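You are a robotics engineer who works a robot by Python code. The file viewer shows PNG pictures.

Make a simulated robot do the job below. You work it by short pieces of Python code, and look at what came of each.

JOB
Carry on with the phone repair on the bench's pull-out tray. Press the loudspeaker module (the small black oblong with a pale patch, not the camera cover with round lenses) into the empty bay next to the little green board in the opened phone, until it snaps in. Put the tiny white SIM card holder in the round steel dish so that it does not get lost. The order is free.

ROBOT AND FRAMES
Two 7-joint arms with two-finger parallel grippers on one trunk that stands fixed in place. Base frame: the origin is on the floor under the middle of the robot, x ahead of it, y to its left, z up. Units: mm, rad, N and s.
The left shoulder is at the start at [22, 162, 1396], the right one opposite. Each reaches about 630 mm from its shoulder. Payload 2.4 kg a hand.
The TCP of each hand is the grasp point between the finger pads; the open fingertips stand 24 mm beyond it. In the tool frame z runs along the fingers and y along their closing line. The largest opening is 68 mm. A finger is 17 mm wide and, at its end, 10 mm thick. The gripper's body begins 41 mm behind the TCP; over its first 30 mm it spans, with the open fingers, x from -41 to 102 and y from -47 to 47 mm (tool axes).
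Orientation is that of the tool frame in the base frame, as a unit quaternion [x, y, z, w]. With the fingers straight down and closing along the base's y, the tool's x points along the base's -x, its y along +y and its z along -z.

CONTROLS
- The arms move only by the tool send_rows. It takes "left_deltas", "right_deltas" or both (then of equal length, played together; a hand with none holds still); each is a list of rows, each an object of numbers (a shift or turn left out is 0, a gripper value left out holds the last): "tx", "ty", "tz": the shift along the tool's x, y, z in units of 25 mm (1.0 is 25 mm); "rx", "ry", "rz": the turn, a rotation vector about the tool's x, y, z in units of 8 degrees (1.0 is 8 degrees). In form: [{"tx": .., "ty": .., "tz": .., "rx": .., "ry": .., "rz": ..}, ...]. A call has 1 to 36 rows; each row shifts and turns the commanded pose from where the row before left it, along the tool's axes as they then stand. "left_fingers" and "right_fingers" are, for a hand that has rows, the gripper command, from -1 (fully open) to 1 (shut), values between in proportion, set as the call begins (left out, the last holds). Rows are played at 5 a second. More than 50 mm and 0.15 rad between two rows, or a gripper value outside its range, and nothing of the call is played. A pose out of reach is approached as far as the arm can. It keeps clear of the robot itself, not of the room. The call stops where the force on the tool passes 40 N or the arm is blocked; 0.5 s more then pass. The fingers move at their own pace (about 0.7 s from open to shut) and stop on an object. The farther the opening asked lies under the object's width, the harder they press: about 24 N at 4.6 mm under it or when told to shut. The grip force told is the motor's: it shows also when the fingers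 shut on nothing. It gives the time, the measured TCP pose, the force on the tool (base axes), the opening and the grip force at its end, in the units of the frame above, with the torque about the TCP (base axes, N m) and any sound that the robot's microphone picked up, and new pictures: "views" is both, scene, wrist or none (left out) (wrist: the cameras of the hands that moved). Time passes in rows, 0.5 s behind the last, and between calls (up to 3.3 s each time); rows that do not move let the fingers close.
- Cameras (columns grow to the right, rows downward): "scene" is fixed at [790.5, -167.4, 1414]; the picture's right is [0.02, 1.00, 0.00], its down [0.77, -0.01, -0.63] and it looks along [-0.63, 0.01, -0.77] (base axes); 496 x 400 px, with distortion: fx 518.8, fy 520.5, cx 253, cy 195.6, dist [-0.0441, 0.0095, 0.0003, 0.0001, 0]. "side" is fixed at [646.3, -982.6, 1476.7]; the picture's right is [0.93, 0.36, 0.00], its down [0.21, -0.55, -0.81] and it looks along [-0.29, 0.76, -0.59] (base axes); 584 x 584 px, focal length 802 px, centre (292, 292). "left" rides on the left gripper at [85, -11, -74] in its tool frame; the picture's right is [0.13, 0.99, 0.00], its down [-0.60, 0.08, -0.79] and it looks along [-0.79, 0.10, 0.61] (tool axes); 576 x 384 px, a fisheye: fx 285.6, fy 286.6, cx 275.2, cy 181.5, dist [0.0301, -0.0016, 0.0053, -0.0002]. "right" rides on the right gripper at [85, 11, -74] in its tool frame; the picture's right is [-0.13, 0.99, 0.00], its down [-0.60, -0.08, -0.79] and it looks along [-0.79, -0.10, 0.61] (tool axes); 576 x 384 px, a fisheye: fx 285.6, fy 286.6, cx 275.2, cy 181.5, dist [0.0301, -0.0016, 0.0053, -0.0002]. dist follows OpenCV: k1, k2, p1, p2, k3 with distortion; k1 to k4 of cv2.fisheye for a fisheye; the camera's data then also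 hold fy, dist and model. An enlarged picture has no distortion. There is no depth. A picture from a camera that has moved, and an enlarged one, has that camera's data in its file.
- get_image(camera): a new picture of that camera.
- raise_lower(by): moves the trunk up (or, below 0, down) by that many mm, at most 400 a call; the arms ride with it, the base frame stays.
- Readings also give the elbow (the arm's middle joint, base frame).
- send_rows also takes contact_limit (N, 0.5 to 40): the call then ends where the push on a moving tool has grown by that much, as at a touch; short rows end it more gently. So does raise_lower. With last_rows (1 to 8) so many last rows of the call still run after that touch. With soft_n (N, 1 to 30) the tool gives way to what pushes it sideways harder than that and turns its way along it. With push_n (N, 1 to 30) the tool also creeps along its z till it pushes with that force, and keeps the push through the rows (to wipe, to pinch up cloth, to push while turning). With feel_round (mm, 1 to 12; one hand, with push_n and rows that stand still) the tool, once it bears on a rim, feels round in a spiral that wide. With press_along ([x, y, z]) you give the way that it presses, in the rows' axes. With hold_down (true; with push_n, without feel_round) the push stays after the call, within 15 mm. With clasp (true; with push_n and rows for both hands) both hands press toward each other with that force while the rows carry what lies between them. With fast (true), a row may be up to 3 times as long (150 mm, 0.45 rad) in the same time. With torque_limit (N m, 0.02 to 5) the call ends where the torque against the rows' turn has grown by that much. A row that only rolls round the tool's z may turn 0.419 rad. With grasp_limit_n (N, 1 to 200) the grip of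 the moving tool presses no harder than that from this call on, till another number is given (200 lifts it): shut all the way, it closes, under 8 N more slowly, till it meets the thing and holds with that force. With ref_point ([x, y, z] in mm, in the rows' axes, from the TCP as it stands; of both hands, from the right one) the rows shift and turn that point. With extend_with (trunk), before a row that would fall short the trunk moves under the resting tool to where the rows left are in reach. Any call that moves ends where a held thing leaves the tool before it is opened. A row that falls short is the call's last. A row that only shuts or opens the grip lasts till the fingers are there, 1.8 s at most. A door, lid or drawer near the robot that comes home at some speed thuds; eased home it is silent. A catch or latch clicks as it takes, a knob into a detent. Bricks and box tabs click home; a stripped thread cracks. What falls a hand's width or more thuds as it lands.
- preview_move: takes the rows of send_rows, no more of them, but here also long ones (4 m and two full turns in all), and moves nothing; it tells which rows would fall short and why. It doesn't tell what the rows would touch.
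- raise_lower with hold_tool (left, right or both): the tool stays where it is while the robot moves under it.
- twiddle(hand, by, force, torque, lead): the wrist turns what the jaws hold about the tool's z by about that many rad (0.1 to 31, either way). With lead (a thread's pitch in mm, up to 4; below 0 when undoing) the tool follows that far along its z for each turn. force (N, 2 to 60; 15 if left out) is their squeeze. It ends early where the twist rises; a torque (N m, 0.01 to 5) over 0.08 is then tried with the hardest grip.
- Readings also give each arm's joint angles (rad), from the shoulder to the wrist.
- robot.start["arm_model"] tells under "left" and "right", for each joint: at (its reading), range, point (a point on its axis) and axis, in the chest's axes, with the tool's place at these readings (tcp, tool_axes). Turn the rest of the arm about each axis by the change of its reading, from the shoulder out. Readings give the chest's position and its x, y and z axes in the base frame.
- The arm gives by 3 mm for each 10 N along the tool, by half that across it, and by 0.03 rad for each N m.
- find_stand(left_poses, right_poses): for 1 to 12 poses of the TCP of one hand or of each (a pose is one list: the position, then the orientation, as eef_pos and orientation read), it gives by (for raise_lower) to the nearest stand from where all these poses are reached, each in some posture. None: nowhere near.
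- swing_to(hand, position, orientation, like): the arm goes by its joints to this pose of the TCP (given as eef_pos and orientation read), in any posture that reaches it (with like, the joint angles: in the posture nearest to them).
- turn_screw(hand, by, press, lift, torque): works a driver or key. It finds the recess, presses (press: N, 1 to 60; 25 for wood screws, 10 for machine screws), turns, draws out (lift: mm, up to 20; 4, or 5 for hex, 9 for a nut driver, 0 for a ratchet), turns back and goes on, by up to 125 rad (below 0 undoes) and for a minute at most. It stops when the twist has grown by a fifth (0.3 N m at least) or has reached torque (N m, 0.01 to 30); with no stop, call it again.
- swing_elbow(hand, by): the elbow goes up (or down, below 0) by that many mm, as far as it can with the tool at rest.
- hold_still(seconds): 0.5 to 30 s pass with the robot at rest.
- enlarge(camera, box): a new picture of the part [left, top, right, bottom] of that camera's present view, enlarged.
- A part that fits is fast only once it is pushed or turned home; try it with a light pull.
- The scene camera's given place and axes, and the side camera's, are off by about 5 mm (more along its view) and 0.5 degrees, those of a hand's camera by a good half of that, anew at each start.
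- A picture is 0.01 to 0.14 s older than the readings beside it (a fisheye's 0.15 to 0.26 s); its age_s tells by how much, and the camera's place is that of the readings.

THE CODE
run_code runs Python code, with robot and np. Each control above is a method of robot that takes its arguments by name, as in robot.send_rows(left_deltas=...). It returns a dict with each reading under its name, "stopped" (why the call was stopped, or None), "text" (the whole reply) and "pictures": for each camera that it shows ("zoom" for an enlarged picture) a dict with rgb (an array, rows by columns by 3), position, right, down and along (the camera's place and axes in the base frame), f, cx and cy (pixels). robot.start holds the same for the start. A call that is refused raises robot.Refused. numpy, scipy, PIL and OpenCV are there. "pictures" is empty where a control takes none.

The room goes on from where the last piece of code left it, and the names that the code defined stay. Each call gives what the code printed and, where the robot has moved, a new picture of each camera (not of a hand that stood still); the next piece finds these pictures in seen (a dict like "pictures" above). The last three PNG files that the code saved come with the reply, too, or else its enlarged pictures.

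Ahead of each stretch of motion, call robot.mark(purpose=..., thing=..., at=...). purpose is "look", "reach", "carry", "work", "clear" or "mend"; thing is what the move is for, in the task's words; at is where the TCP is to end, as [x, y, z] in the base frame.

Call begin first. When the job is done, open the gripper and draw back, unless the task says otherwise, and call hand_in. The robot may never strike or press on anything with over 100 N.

Request:
begin()

```text
The code runs in /workdir/runs/start0.
time: 0.0
left_eef_pos: [226.2, -6.4, 1016.1]
left_orientation: [0.001, 1.0, 0.001, 0.0]
left_wrist_force: [0.5, 0.1, -0.1]
left_ft_torque: [0.0, -0.02, -0.02]
left_opening: 67.8
left_grip_force: 0.1
left_joint angles: [0.08, -0.016, -0.721, 1.735, 0.035, -1.798, 0.728]
left_elbow: [60.2, 140.1, 1160.5]
right_eef_pos: [178.7, -213.3, 992.2]
right_orientation: [-0.001, 1.0, 0.0, 0.001]
right_wrist_force: [-0.2, 0.6, -0.3]
right_ft_torque: [-0.02, -0.01, -0.03]
right_opening: 68.2
right_grip_force: 0.1
right_joint angles: [-0.37, 0.559, -0.192, 2.035, 0.422, -1.513, 0.393]
right_elbow: [-27.9, -283.7, 1195.8]
trunk travel left (down, up): [-609.0, 241.0]
chest position: [5.3, -1.0, 1396.7]
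chest axes: [[0.9999, 0.0, -0.0117], [0.0, 1.0, 0.0015], [0.0117, -0.0015, 0.9999]]
at 0 s; pictures: scene, right, left, side
```

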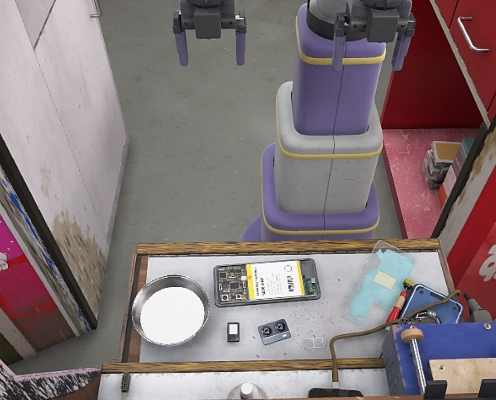

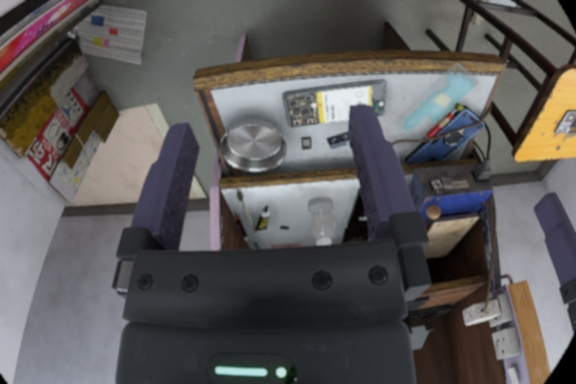

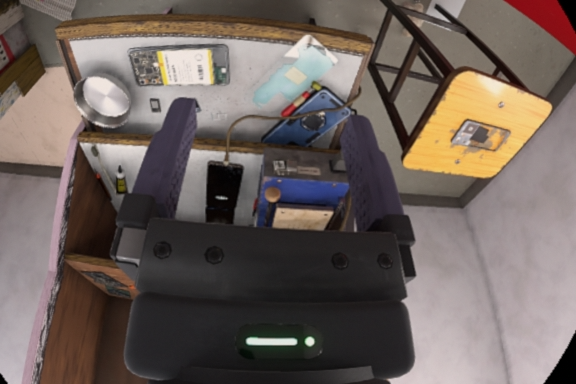

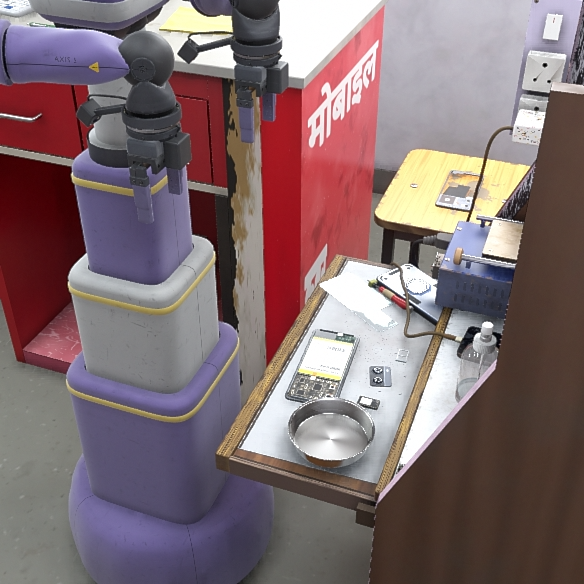

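```python
from PIL import Image
import cv2
print(robot.start.keys())
for k,v in robot.start['pictures'].items():
    print(k,{a:(b if a!='rgb' else b.shape) for a,b in v.items()})
z1=robot.enlarge(camera='scene',box=[200,245,340,360])
z2=robot.enlarge(camera='side',box=[275,315,425,465])
z3=robot.enlarge(camera='scene',box=[205,255,265,315])
for i,z in enumerate([z1,z2,z3]):
    p=z['pictures']['zoom']; print({a:(b if a!='rgb' else b.shape) for a,b in p.items()})
    Image.fromarray(p['rgb']).save(f'z{i}.png')
print(z1['text'])
print(robot.start['arm_model'])
```

```text
dict_keys(['stopped', 'text', 'time', 'left_eef_pos', 'left_orientation', 'left_wrist_force', 'left_ft_torque', 'left_opening', 'left_grip_force', 'left_joint angles', 'left_elbow', 'right_eef_pos', 'right_orientation', 'right_wrist_force', 'right_ft_torque', 'right_opening', 'right_grip_force', 'right_joint angles', 'right_elbow', 'trunk travel left (down, up)', 'chest position', 'chest axes', 'pictures', 'arm_model'])
scene {'position': array([ 790.5, -167.4, 1414. ]), 'right': array([0.0159, 0.9999, 0.    ]), 'down': array([ 0.7742, -0.0123, -0.6329]), 'along': array([-0.6328,  0.0101, -0.7743]), 'f': 518.8, 'cx': 253.0, 'cy': 195.6, 'fy': 520.5, 'dist': array([-0.0441,  0.0095,  0.0003,  0.0001,  0.    ]), 'model': 'radial', 'age_s': 0.087, 'rgb': (400, 496, 3)}
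right {'position': array([  94.2, -201.3, 1066.4]), 'right': array([ 0.1294,  0.9916, -0.0018]), 'down': array([ 0.6055, -0.0776,  0.792 ]), 'along': array([ 0.7852, -0.1036, -0.6104]), 'f': 285.6, 'cx': 275.2, 'cy': 181.5, 'fy': 286.6, 'dist': array([ 0.0301, -0.0016,  0.0053, -0.0002]), 'model': 'fisheye', 'age_s': 0.235, 'rgb': (384, 576, 3)}
left {'position': array([ 141.4,  -19.2, 1090.6]), 'right': array([-0.1306,  0.9914,  0.001 ]), 'down': array([0.6053, 0.0789, 0.7921]), 'along': array([ 0.7853,  0.104 , -0.6104]), 'f': 285.6, 'cx': 275.2, 'cy': 181.5, 'fy': 286.6, 'dist': array([ 0.0301, -0.0016,  0.0053, -0.0002]), 'model': 'fisheye', 'age_s': 0.206, 'rgb': (384, 576, 3)}
side {'position': array([ 646.3, -982.6, 1476.7]), 'right': array([0.9348, 0.3553, 0.    ]), 'down': array([ 0.2086, -0.5488, -0.8095]), 'along': array([-0.2876,  0.7567, -0.5871]), 'f': 802.3, 'cx': 292.0, 'cy': 292.0, 'age_s': 0.07, 'rgb': (584, 584, 3)}
{'position': array([ 790.5, -167.4, 1414. ]), 'right': array([0.0159, 0.9999, 0.    ]), 'down': array([ 0.7742, -0.0123, -0.6329]), 'along': array([-0.6328,  0.0101, -0.7743]), 'f': 1771.7, 'cx': 189.5, 'cy': -168.4, 'age_s': 0.087, 'rgb': (394, 496, 3)}
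{'position': array([ 646.3, -982.6, 1476.7]), 'right': array([0.9348, 0.3553, 0.    ]), 'down': array([ 0.2086, -0.5488, -0.8095]), 'along': array([-0.2876,  0.7567, -0.5871]), 'f': 3123.5, 'cx': 66.2, 'cy': -89.5, 'age_s': 0.07, 'rgb': (584, 584, 3)}
{'position': array([ 790.5, -167.4, 1414. ]), 'right': array([0.0159, 0.9999, 0.    ]), 'down': array([ 0.7742, -0.0123, -0.6329]), 'along': array([-0.6328,  0.0101, -0.7743]), 'f': 3403.9, 'cx': 366.3, 'cy': -388.8, 'age_s': 0.087, 'rgb': (394, 496, 3)}
3.41 times; it has an f, cx and cy of its own
{'left': {'at': [0.08081, -0.01623, -0.7203, 1.73416, 0.03526, -1.79717, 0.7278], 'range': [[-1.15192, 2.96706], [-0.40143, 2.56563], [-2.56563, 2.56563], [0.03491, 2.51327], [-2.86234, 2.86234], [-2.00713, 2.00713], [-3.00197, 3.00197]], 'point': [[17.3, 103.1, 0.1], [17.3, 164.3, 0.0], [23.3, 163.0, -71.5], [56.7, 142.7, -236.4], [113.2, 93.7, -245.2], [222.1, -3.6, -210.0], [222.7, -3.6, -265.0]], 'axis': [[0.0, -1.0, 0.0015], [0.9966, 0.0001, 0.0826], [-0.0826, 0.0178, 0.9964], [-0.6584, -0.7516, -0.0412], [-0.7248, 0.6478, -0.2348], [-0.6651, -0.7467, -0.007], [-0.0125, 0.0018, 0.9999]], 'slides': [False, False, False, False, False, False, False], 'tcp': [224.1, -3.8, -376.0], 'tool_axes': [[-0.9999, -0.0001, -0.0125], [0.0, 1.0, -0.0018], [0.0125, -0.0018, -0.9999]]}, 'right': {'at': [-0.37088, 0.55798, -0.19234, 2.03558, 0.42307, -1.5132, 0.39287], 'range': [[-1.15192, 2.96706], [-0.40143, 2.56563], [-2.56563, 2.56563], [0.03491, 2.51327], [-2.86234, 2.86234], [-2.00713, 2.00713], [-3.00197, 3.00197]], 'point': [[17.3, -99.1, 0.4], [17.3, -160.2, 0.5], [-4.6, -198.3, -56.2], [-32.8, -282.9, -200.3], [35.6, -266.4, -227.4], [174.1, -209.0, -234.4], [174.8, -209.2, -289.4]], 'axis': [[0.0, -1.0, 0.0015], [-0.9327, 0.0005, 0.3606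], [-0.306, -0.5306, -0.7905], [0.3658, -0.8321, 0.417], [0.9229, 0.3823, -0.0467], [0.383, -0.9237, 0.0075], [0.0129, -0.0028, -0.9999]], 'slides': [False, False, False, False, False, False, False], 'tcp': [176.3, -209.5, -400.4], 'tool_axes': [[-0.9999, -0.0003, -0.0129], [-0.0002, 1.0, -0.0028], [0.0129, -0.0028, -0.9999]]}}
at 0 s; pictures: z0.png, z1.png, z2.png
```

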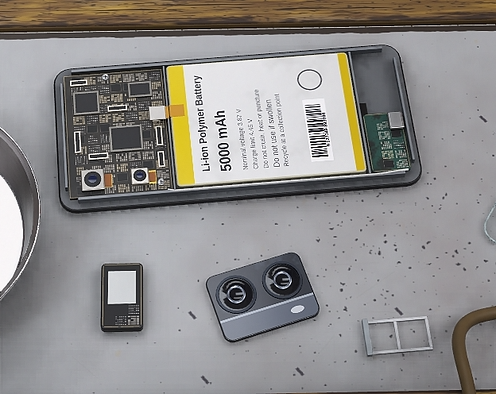

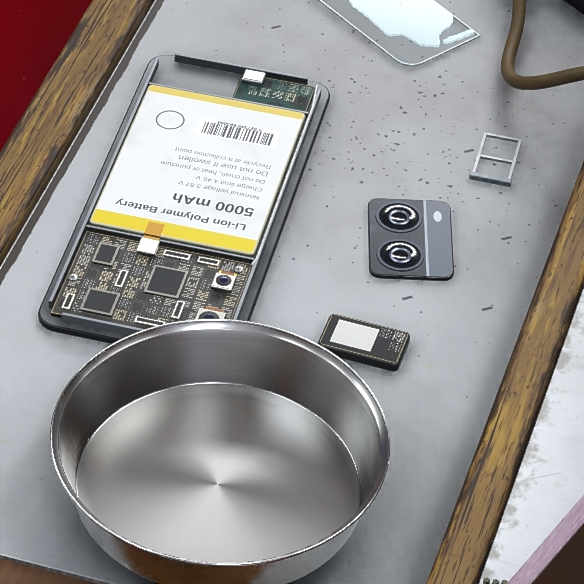

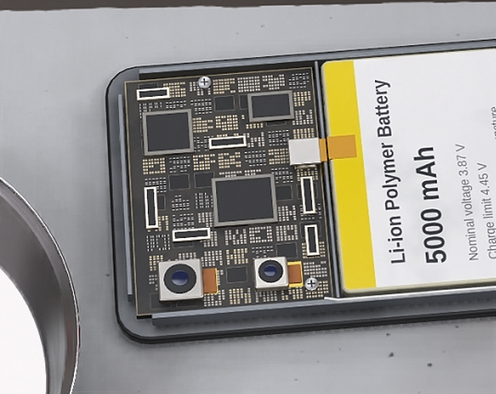

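```python
Z={}
def zoom(name,cam,box):
    z=robot.enlarge(camera=cam,box=box); p=z['pictures']['zoom']; Z[name]=p
    Image.fromarray(p['rgb']).save(name+'.png'); print(name,p['rgb'].shape,p['f'],p['cx'],p['cy'])
    return p
def big(name,s=2):
    im=Image.fromarray(Z[name]['rgb']); im.resize((im.width*s,im.height*s),Image.LANCZOS).save(name+'.png')
zoom('sc_bay','scene',[282,255,338,302]);big('sc_bay')
zoom('sd_bay','side',[308,320,368,365]);big('sd_bay')
zoom('sc_spk','scene',[214,316,254,348]);big('sc_spk')
```

```text
sc_bay (394, 496, 3) 4344.9 -230.6 -496.3
sd_bay (584, 584, 3) 7808.7 -155.7 -199.5
sc_spk (394, 496, 3) 6352.1 481.3 -1472.6
at 0 s; pictures: sc_bay.png, sd_bay.png, sc_spk.png
```

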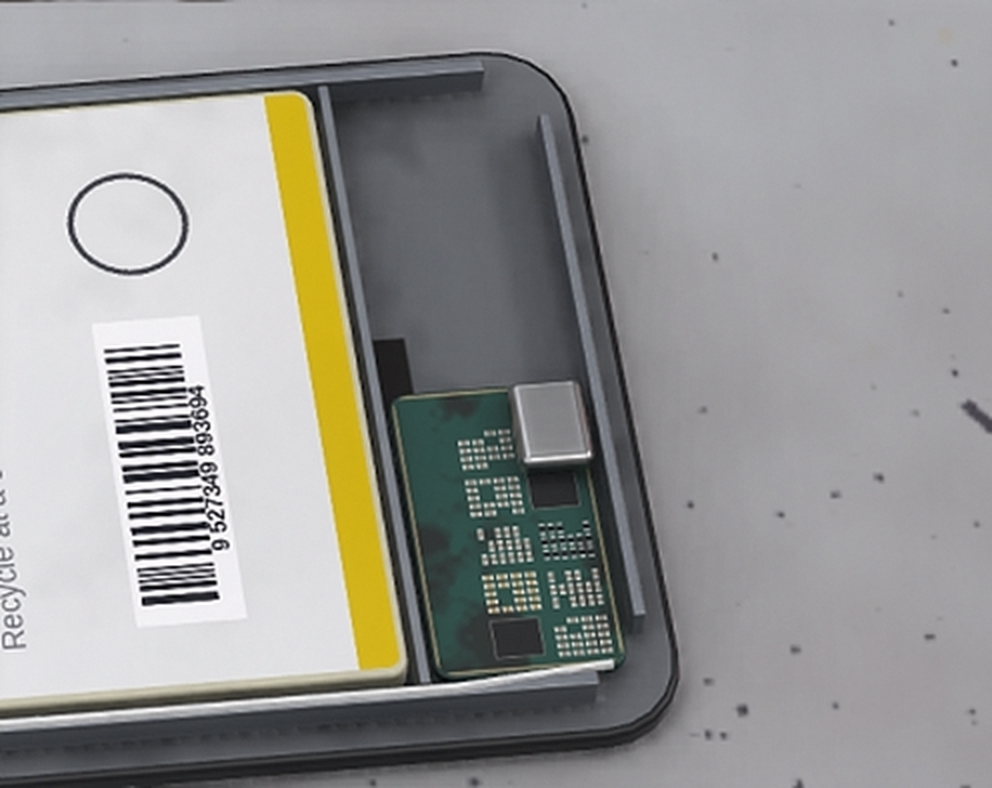

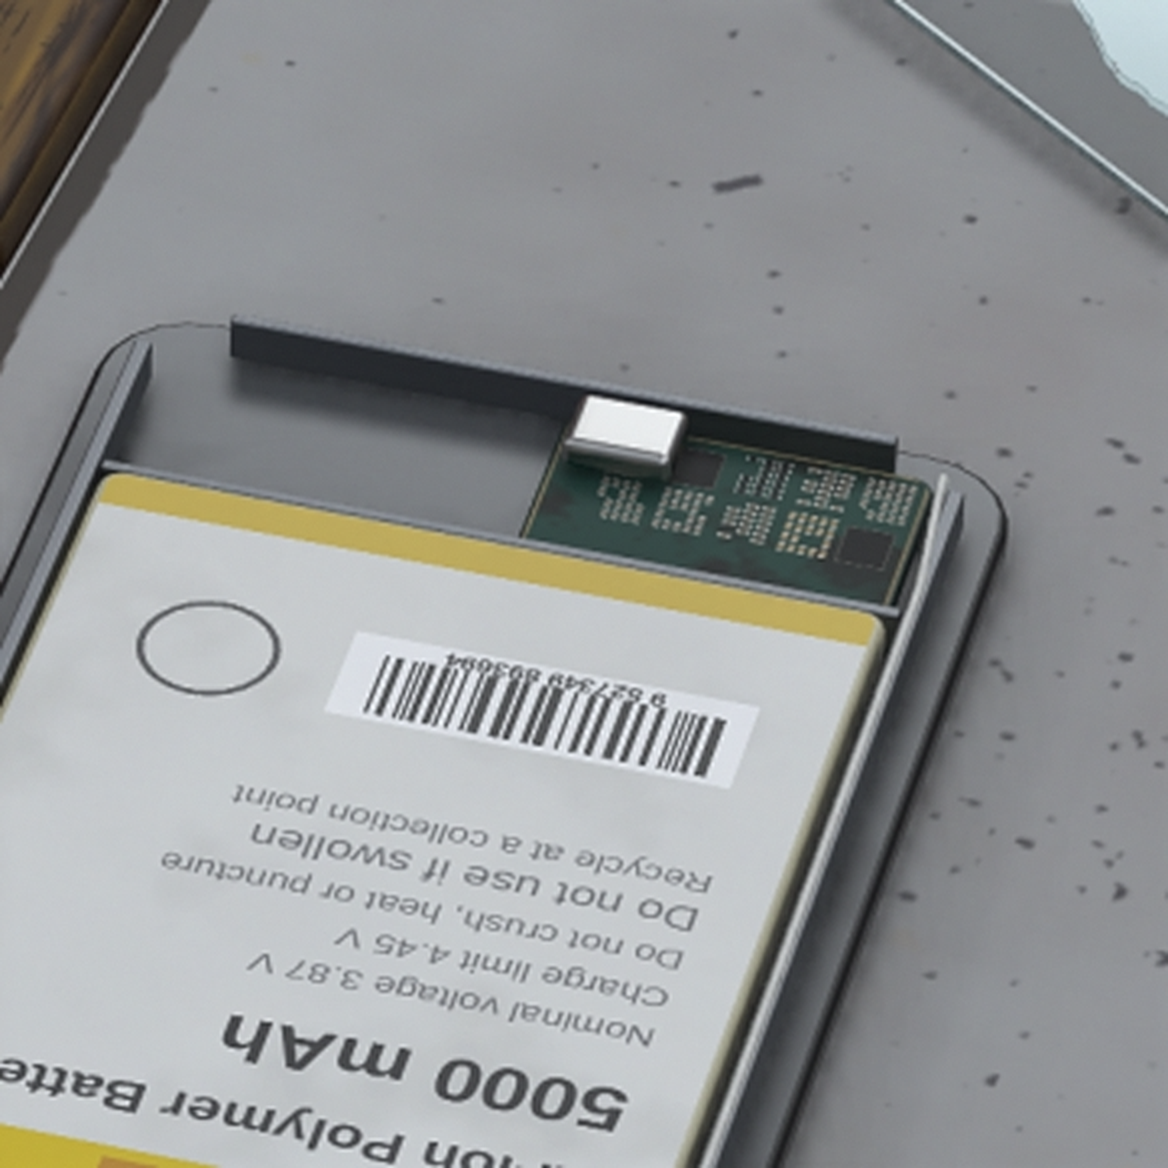

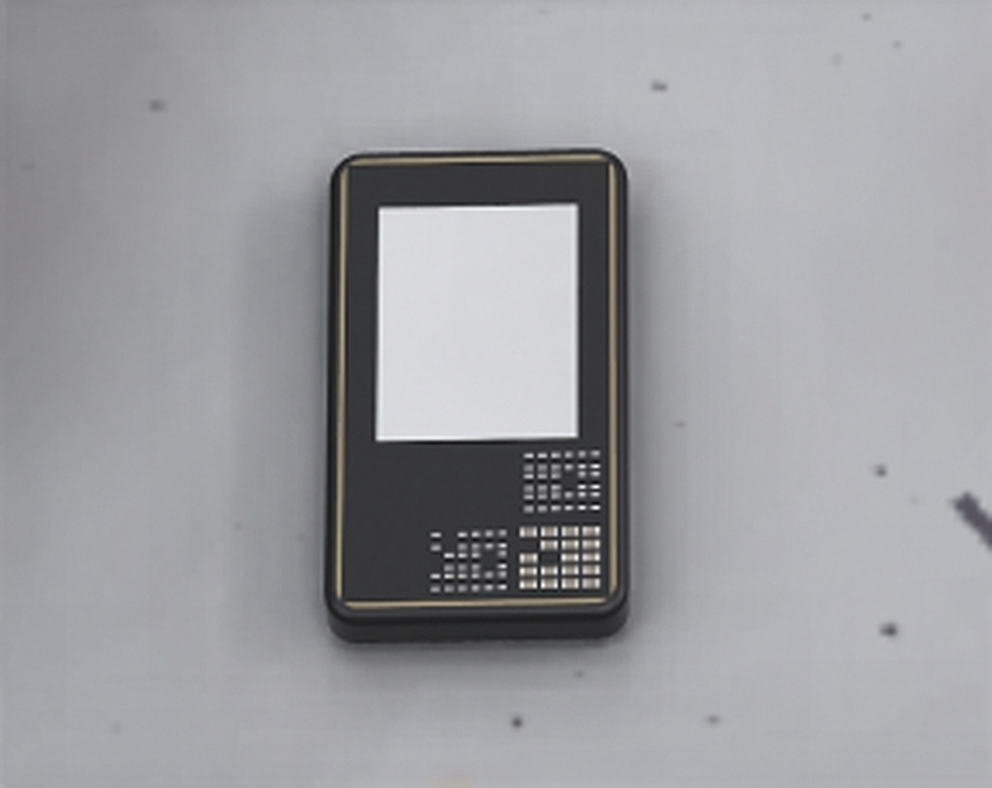

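```python
zoom('sc_sim','scene',[294,326,334,358]);big('sc_sim')
zoom('sd_sim','side',[382,335,422,375]);big('sd_sim')
zoom('sd_spk','side',[348,383,388,423]);big('sd_spk')
```

```text
sc_sim (394, 496, 3) 6318.9 -497.9 -1587.5
sd_sim (584, 584, 3) 11713.0 -1314.0 -627.8
sd_spk (584, 584, 3) 11713.0 -817.6 -1328.6
at 0 s; pictures: sc_sim.png, sd_sim.png, sd_spk.png
```

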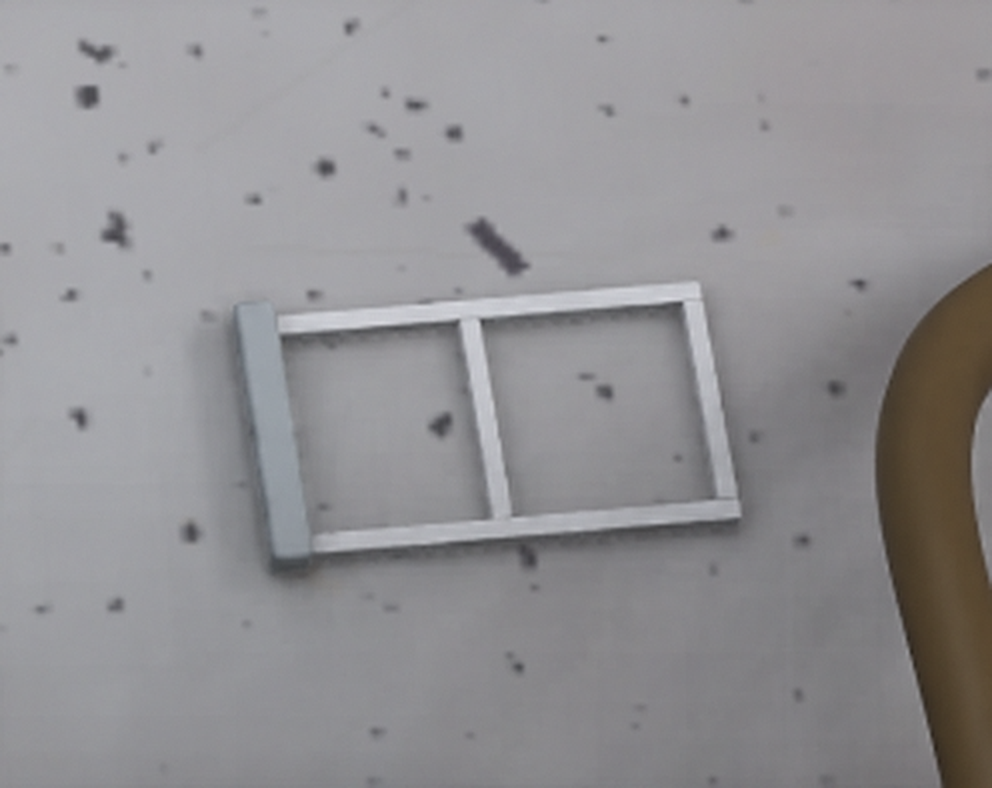

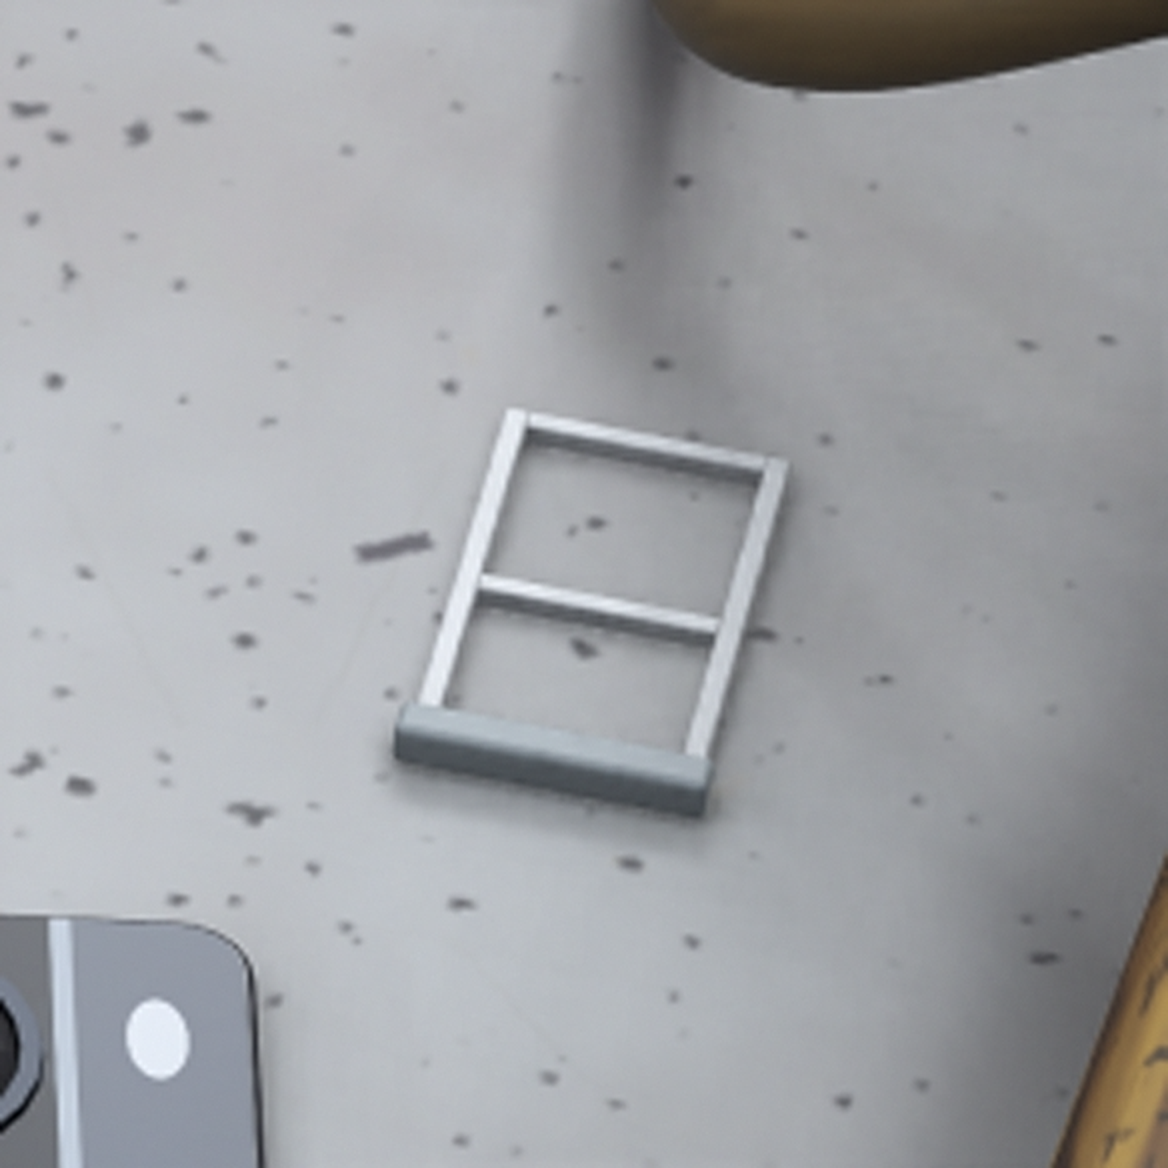

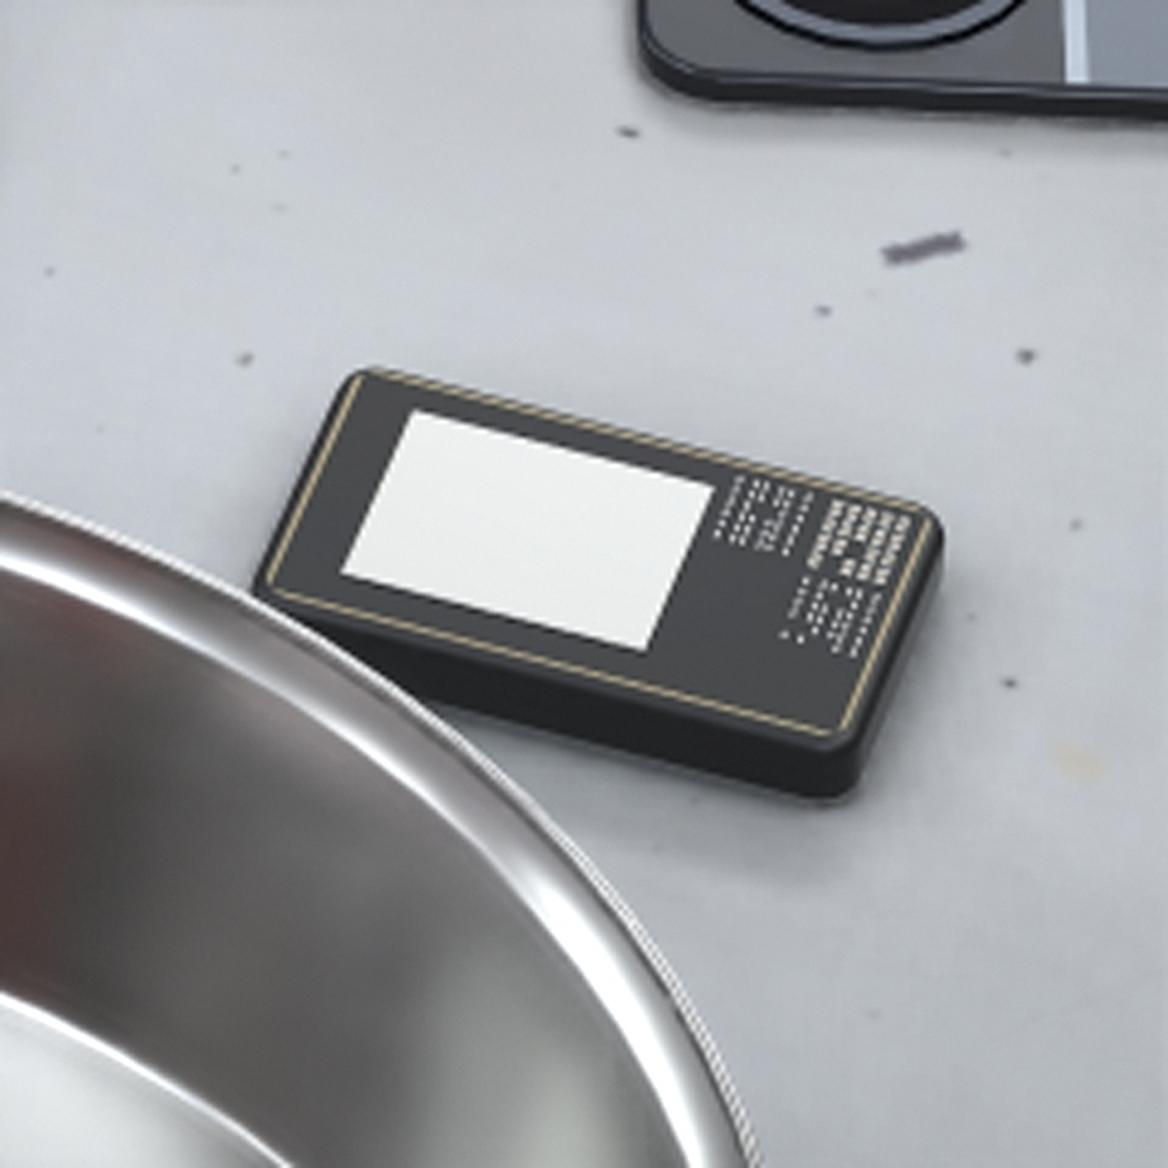

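```python
def ray(p,u,v):
    x=(u-p['cx'])/p['f']; y=(v-p['cy'])/p.get('fy',p['f'])
    m=p.get('model')
    if m=='fisheye':
        x,y=cv2.fisheye.undistortPoints(np.array([[[x,y]]],float),np.eye(3),np.array(p['dist'],float))[0,0]
    elif m=='radial':
        x,y=cv2.undistortPoints(np.array([[[x,y]]],float),np.eye(3),np.array(p['dist'],float))[0,0]
    d=x*p['right']+y*p['down']+p['along']
    return np.array(p['position'],float),d/np.linalg.norm(d)
def tri(rs):
    A=np.zeros((3,3));b=np.zeros(3)
    for o,d in rs:
        M=np.eye(3)-np.outer(d,d);A+=M;b+=M@o
    X=np.linalg.solve(A,b)
    return X,[np.linalg.norm(np.cross(X-o,d)) for o,d in rs]
def R2(n,u,v,s=2): return ray(Z[n],u/s,v/s)
def onz(r,z):
    o,d=r; return o+d*(z-o[2])/d[2]
np.set_printoptions(precision=2,suppress=True)
pairs={
'patch_a':(('sc_spk',378,207),('sd_spk',341,572)),
'patch_b':(('sc_spk',578,204),('sd_spk',414,409)),
'patch_c':(('sc_spk',578,437),('sd_spk',714,487)),
'patch_d':(('sc_spk',376,440),('sd_spk',645,652)),
'sim_a':(('sc_sim',699,282),('sd_sim',508,407)),
'sim_b':(('sc_sim',741,516),('sd_sim',790,460)),
'spot1':(('sc_sim',441,425),('sd_sim',583,649)),
'spot2':(('sc_sim',497,246),('sd_sim',394,547)),
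'spot3':(('sc_spk',880,470),('sd_spk',823,311)),
'spot4':(('sc_spk',889,630),('sd_spk',1025,356)),
'spot5':(('sc_spk',517,722),('sd_spk',1009,683)),
'circle':(('sc_bay',128,224),('sd_bay',209,648)),
'wall_a':(('sc_bay',543,117),('sd_bay',233,317)),
'wall_b':(('sc_bay',639,613),('sd_bay',897,438)),
'wall_c':(('sc_bay',483,65),('sd_bay',146,343)),
'rib_a':(('sc_bay',324,88),('sd_bay',105,464)),
'rib_b':(('sc_bay',424,680),('sd_bay',897,610)),
'usb':(('sc_bay',551,420),('sd_bay',628,423)),
}
P={}
for k,(a,b) in pairs.items():
    X,e=tri([R2(*a),R2(*b)]);P[k]=X;print(k,X,np.round(e,2))
zoom('r0','right',[270,70,400,160]);big('r0')
zoom('l0','left',[115,35,245,125]);big('l0')
```

```text
patch_a [ 449.95 -196.66  702.57] [3.08 3.08]
patch_b [ 449.9  -184.62  702.42] [3.05 3.05]
patch_c [ 464.75 -184.57  702.35] [3.07 3.07]
patch_d [ 464.84 -196.59  702.48] [3.04 3.04]
sim_a [470.87 -60.29 698.23] [2.95 2.95]
sim_b [485.51 -59.29 698.3 ] [2.96 2.96]
spot1 [479.13 -76.4  697.3 ] [2.99 2.99]
spot2 [468.01 -72.06 697.3 ] [2.93 2.93]
spot3 [ 465.23 -166.62  698.13] [3.05 3.05]
spot4 [ 475.22 -166.2   698.13] [3.11 3.11]
spot5 [ 480.6  -188.2   698.26] [3.14 3.14]
circle [ 357.34 -104.19  704.93] [2.72 2.72]
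wall_a [345.23 -63.6  703.65] [2.81 2.81]
wall_b [398.9  -59.61 703.96] [2.7 2.7]
wall_c [339.6  -68.92 703.63] [2.53 2.53]
rib_a [341.76 -84.37 703.59] [2.67 2.67]
rib_b [405.3  -79.89 703.99] [2.84 2.84]
usb [378.8  -65.93 704.41] [2.74 2.74]
r0 (576, 576, 3) 1134.9 21.6 577.1
l0 (576, 576, 3) 1000.2 683.0 699.2
at 0 s; pictures: r0.png, l0.png
```

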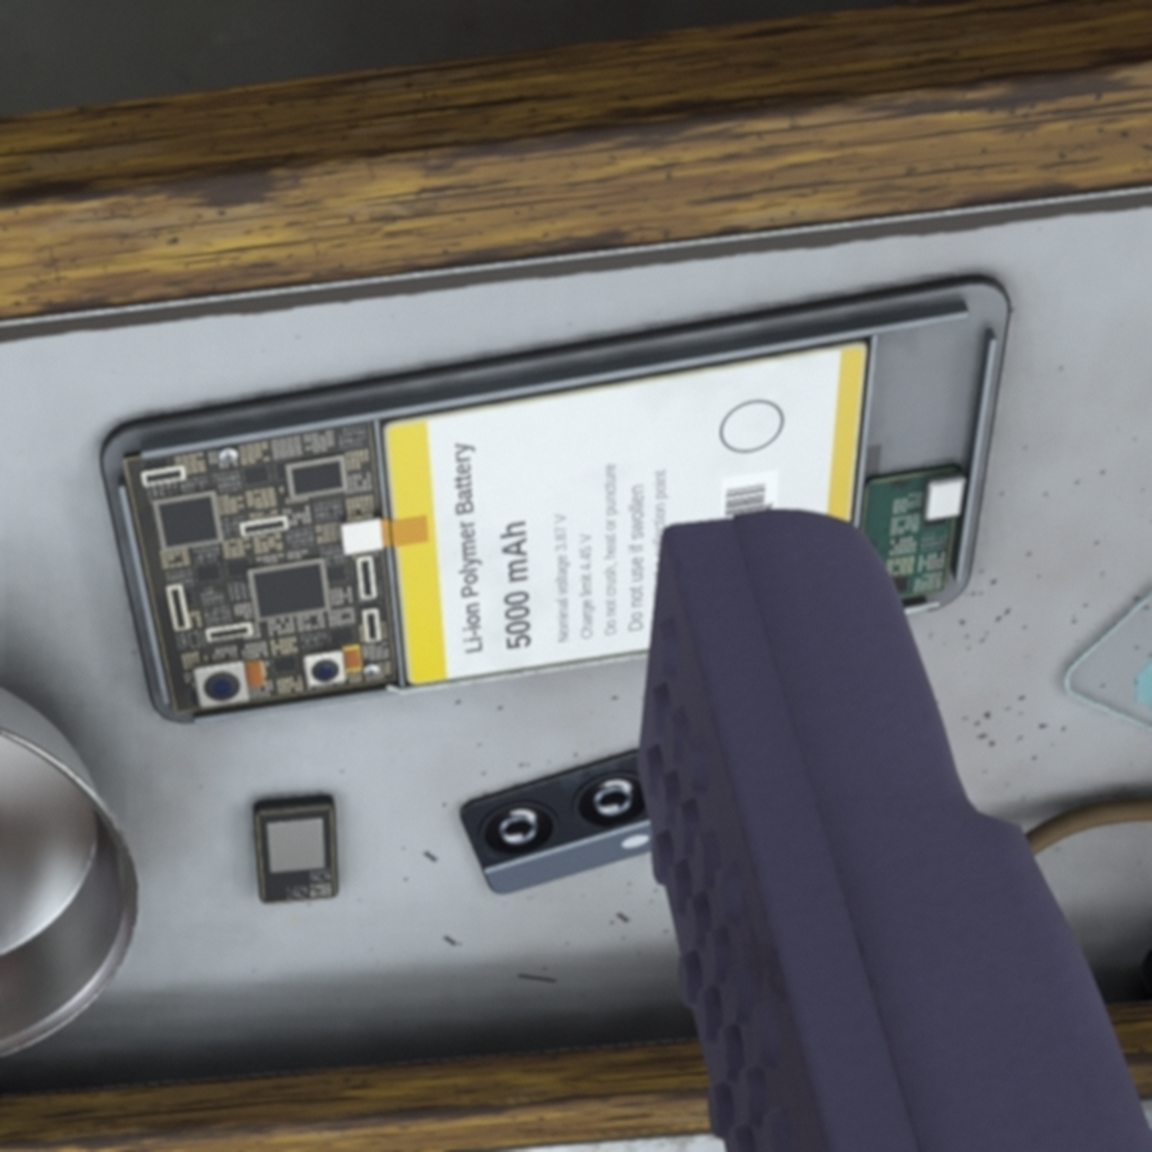

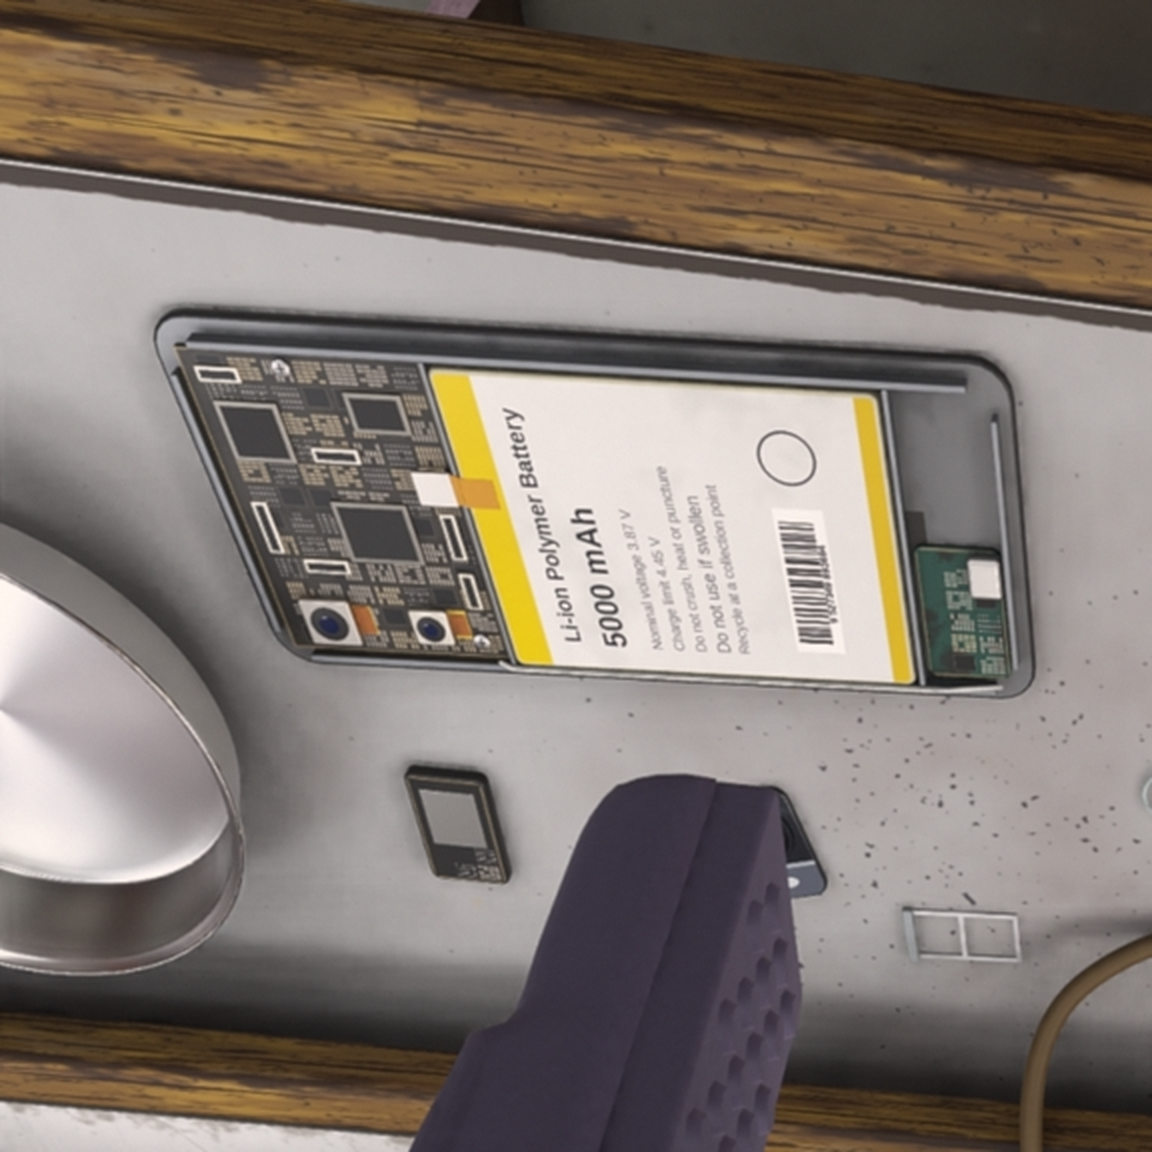

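```python
zoom('sc_w','scene',[110,220,470,400]);big('sc_w')
zoom('sd_w','side',[330,240,530,440]);big('sd_w')
zoom('l1','left',[170,70,330,210]);big('l1')
```

```text
sc_w (394, 496, 3) 706.1 196.5 108.9
sd_w (584, 584, 3) 2342.6 -111.0 151.8
l1 (576, 576, 3) 948.0 382.7 440.7
at 0 s; pictures: sc_w.png, sd_w.png, l1.png
```

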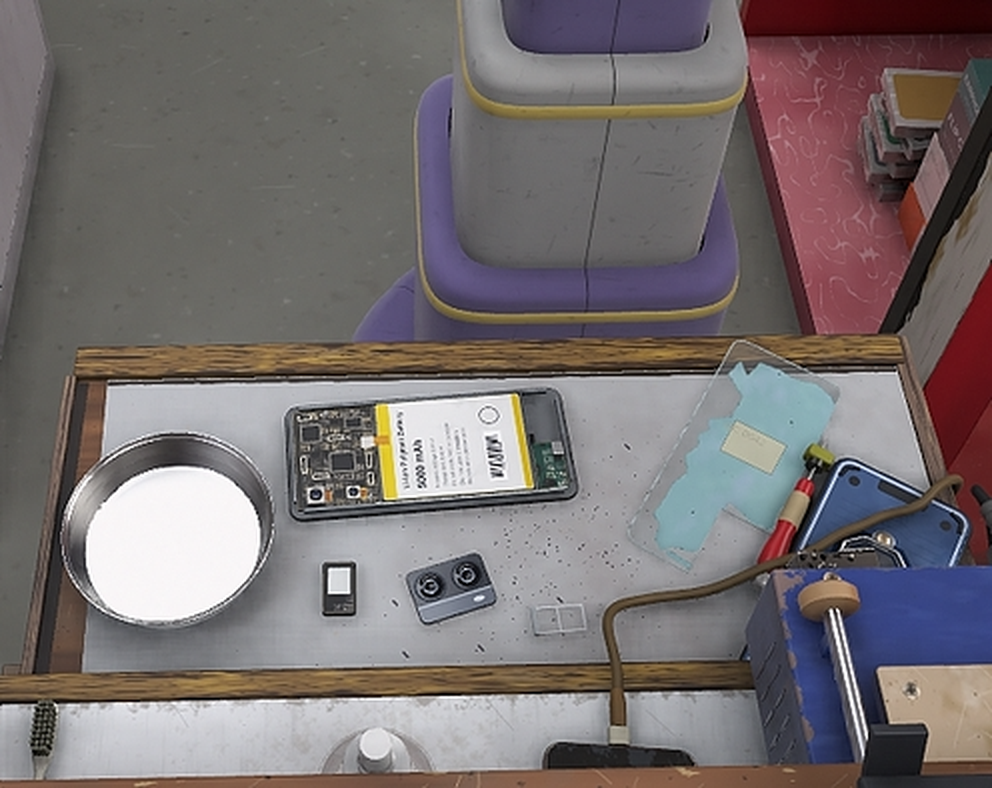

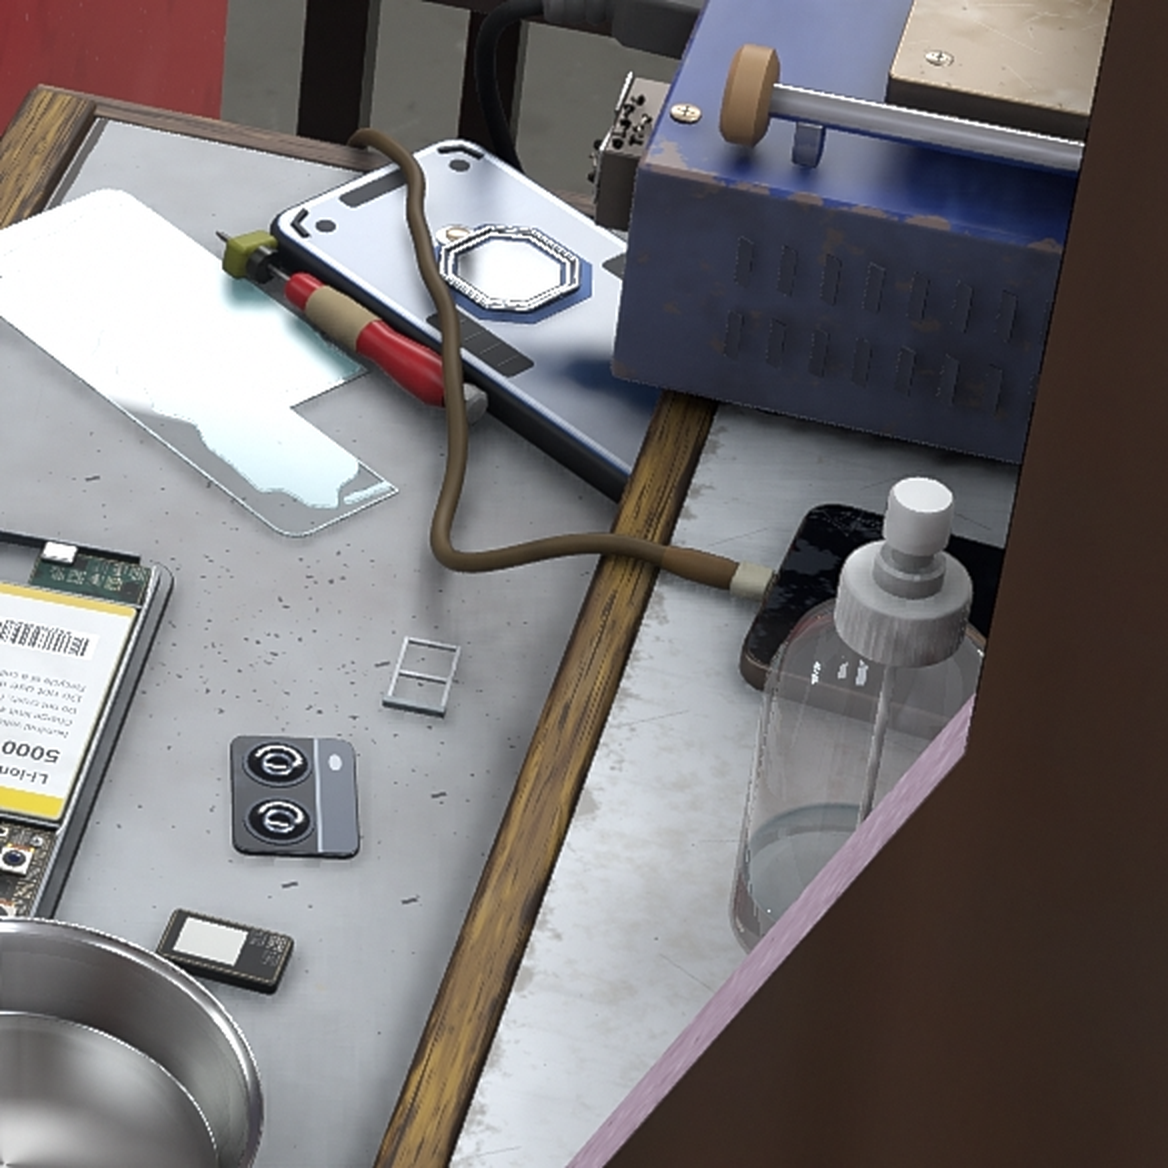

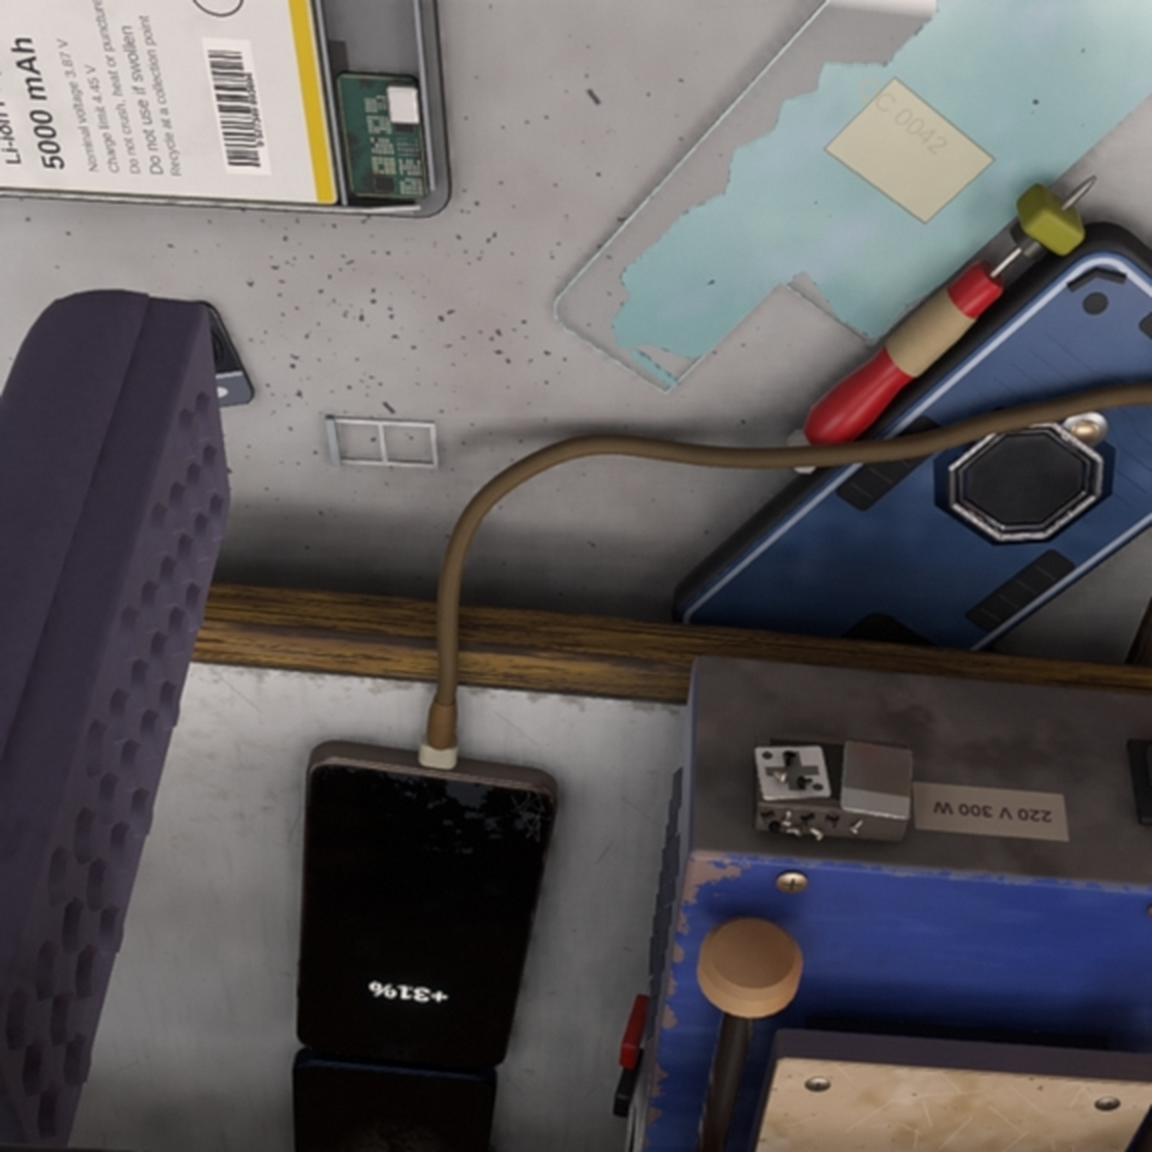

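```python
def T(*obs):
    X,e=tri([R2(*o) for o in obs]); return X,np.round(e,1)
print('plug',T(('sc_w',620,735),('sd_w',752,581),('l1',438,756)))
print('cable over edge',T(('sc_w',616,665),('sd_w',610,545)))
print('cable bend',T(('sc_w',609,615),('sd_w',460,560)))
print('cable bend2',T(('sc_w',640,600),('sd_w',442,520)))
print('bottle top',T(('sc_w',376,742),('sd_w',921,497)))
print('knob',T(('sc_w',829,597),('sd_w',750,95),('l1',750,965)))
print('blue corner top',T(('sc_w',773,570),('sd_w',640,160),('l1',692,852)))
print('blue corner bot',T(('sd_w',612,372),('l1',695,658)))
# hand cams
print('circle',T(('r0',752,426),('l0',787,458)),P['circle'])
print('usb',T(('r0',945,498),('l0',984,578)),P['usb'])
print('patch',T(('r0',296,843),('l0',452,818)),sum(P['patch_'+k] for k in 'abcd')/4)
# bench edge
for z in (730,740,750,760):
    print(z,[onz(R2('sc_w',*p),z) for p in [(100,672),(560,664)]],[onz(R2('sd_w',*p),z) for p in [(380,1160),(590,580)]])
# dish
zoom('sc_dish','scene',[120,265,225,355]);big('sc_dish')
zoom('sd_dish','side',[275,380,390,480]);big('sd_dish')
```

```text
plug (array([553.91, -55.96, 736.41]), array([3. , 2.9, 2.5]))
cable over edge (array([519.  , -52.41, 735.92]), array([3.4, 3.4]))
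cable bend (array([482.78, -49.27, 716.69]), array([5.2, 5.2]))
cable bend2 (array([473.7 , -31.59, 714.03]), array([5.1, 5.1]))
bottle top (array([ 598.42, -170.47,  861.43]), array([2.7, 2.7]))
knob (array([525.02,  29.79, 821.29]), array([2. , 2.5, 2.8]))
blue corner top (array([502.8 ,  12.77, 805.3 ]), array([3.1, 3.8, 3.2]))
blue corner bot (array([500.35,  10.78, 741.72]), array([2.2, 2.2]))
circle (array([ 352.77, -105.5 ,  708.82]), array([2., 2.])) [ 357.34 -104.19  704.93]
usb (array([373.05, -67.99, 708.99]), array([2.2, 2.2])) [378.8  -65.93 704.41]
patch (array([ 452.48, -191.82,  703.57]), array([2.4, 2.4])) [ 457.36 -190.61  702.45]
730 [array([ 519.73, -308.22,  730.  ]), array([519.29, -80.02, 730.  ])] [array([ 514.89, -269.45,  730.  ]), array([513.06, -58.24, 730.  ])]
740 [array([ 523.69, -306.16,  740.  ]), array([523.26, -81.3 , 740.  ])] [array([ 516.65, -279.  ,  740.  ]), array([514.85, -70.62, 740.  ])]
750 [array([ 527.65, -304.1 ,  750.  ]), array([527.22, -82.58, 750.  ])] [array([ 518.41, -288.55,  750.  ]), array([516.63, -83.  , 750.  ])]
760 [array([ 531.61, -302.04,  760.  ]), array([531.19, -83.86, 760.  ])] [array([ 520.17, -298.1 ,  760.  ]), array([518.41, -95.38, 760.  ])]
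sc_dish (394, 496, 3) 2253.4 599.8 -300.7
sd_dish (584, 584, 3) 4074.1 86.3 -408.8
at 0 s; pictures: sc_dish.png, sd_dish.png
```

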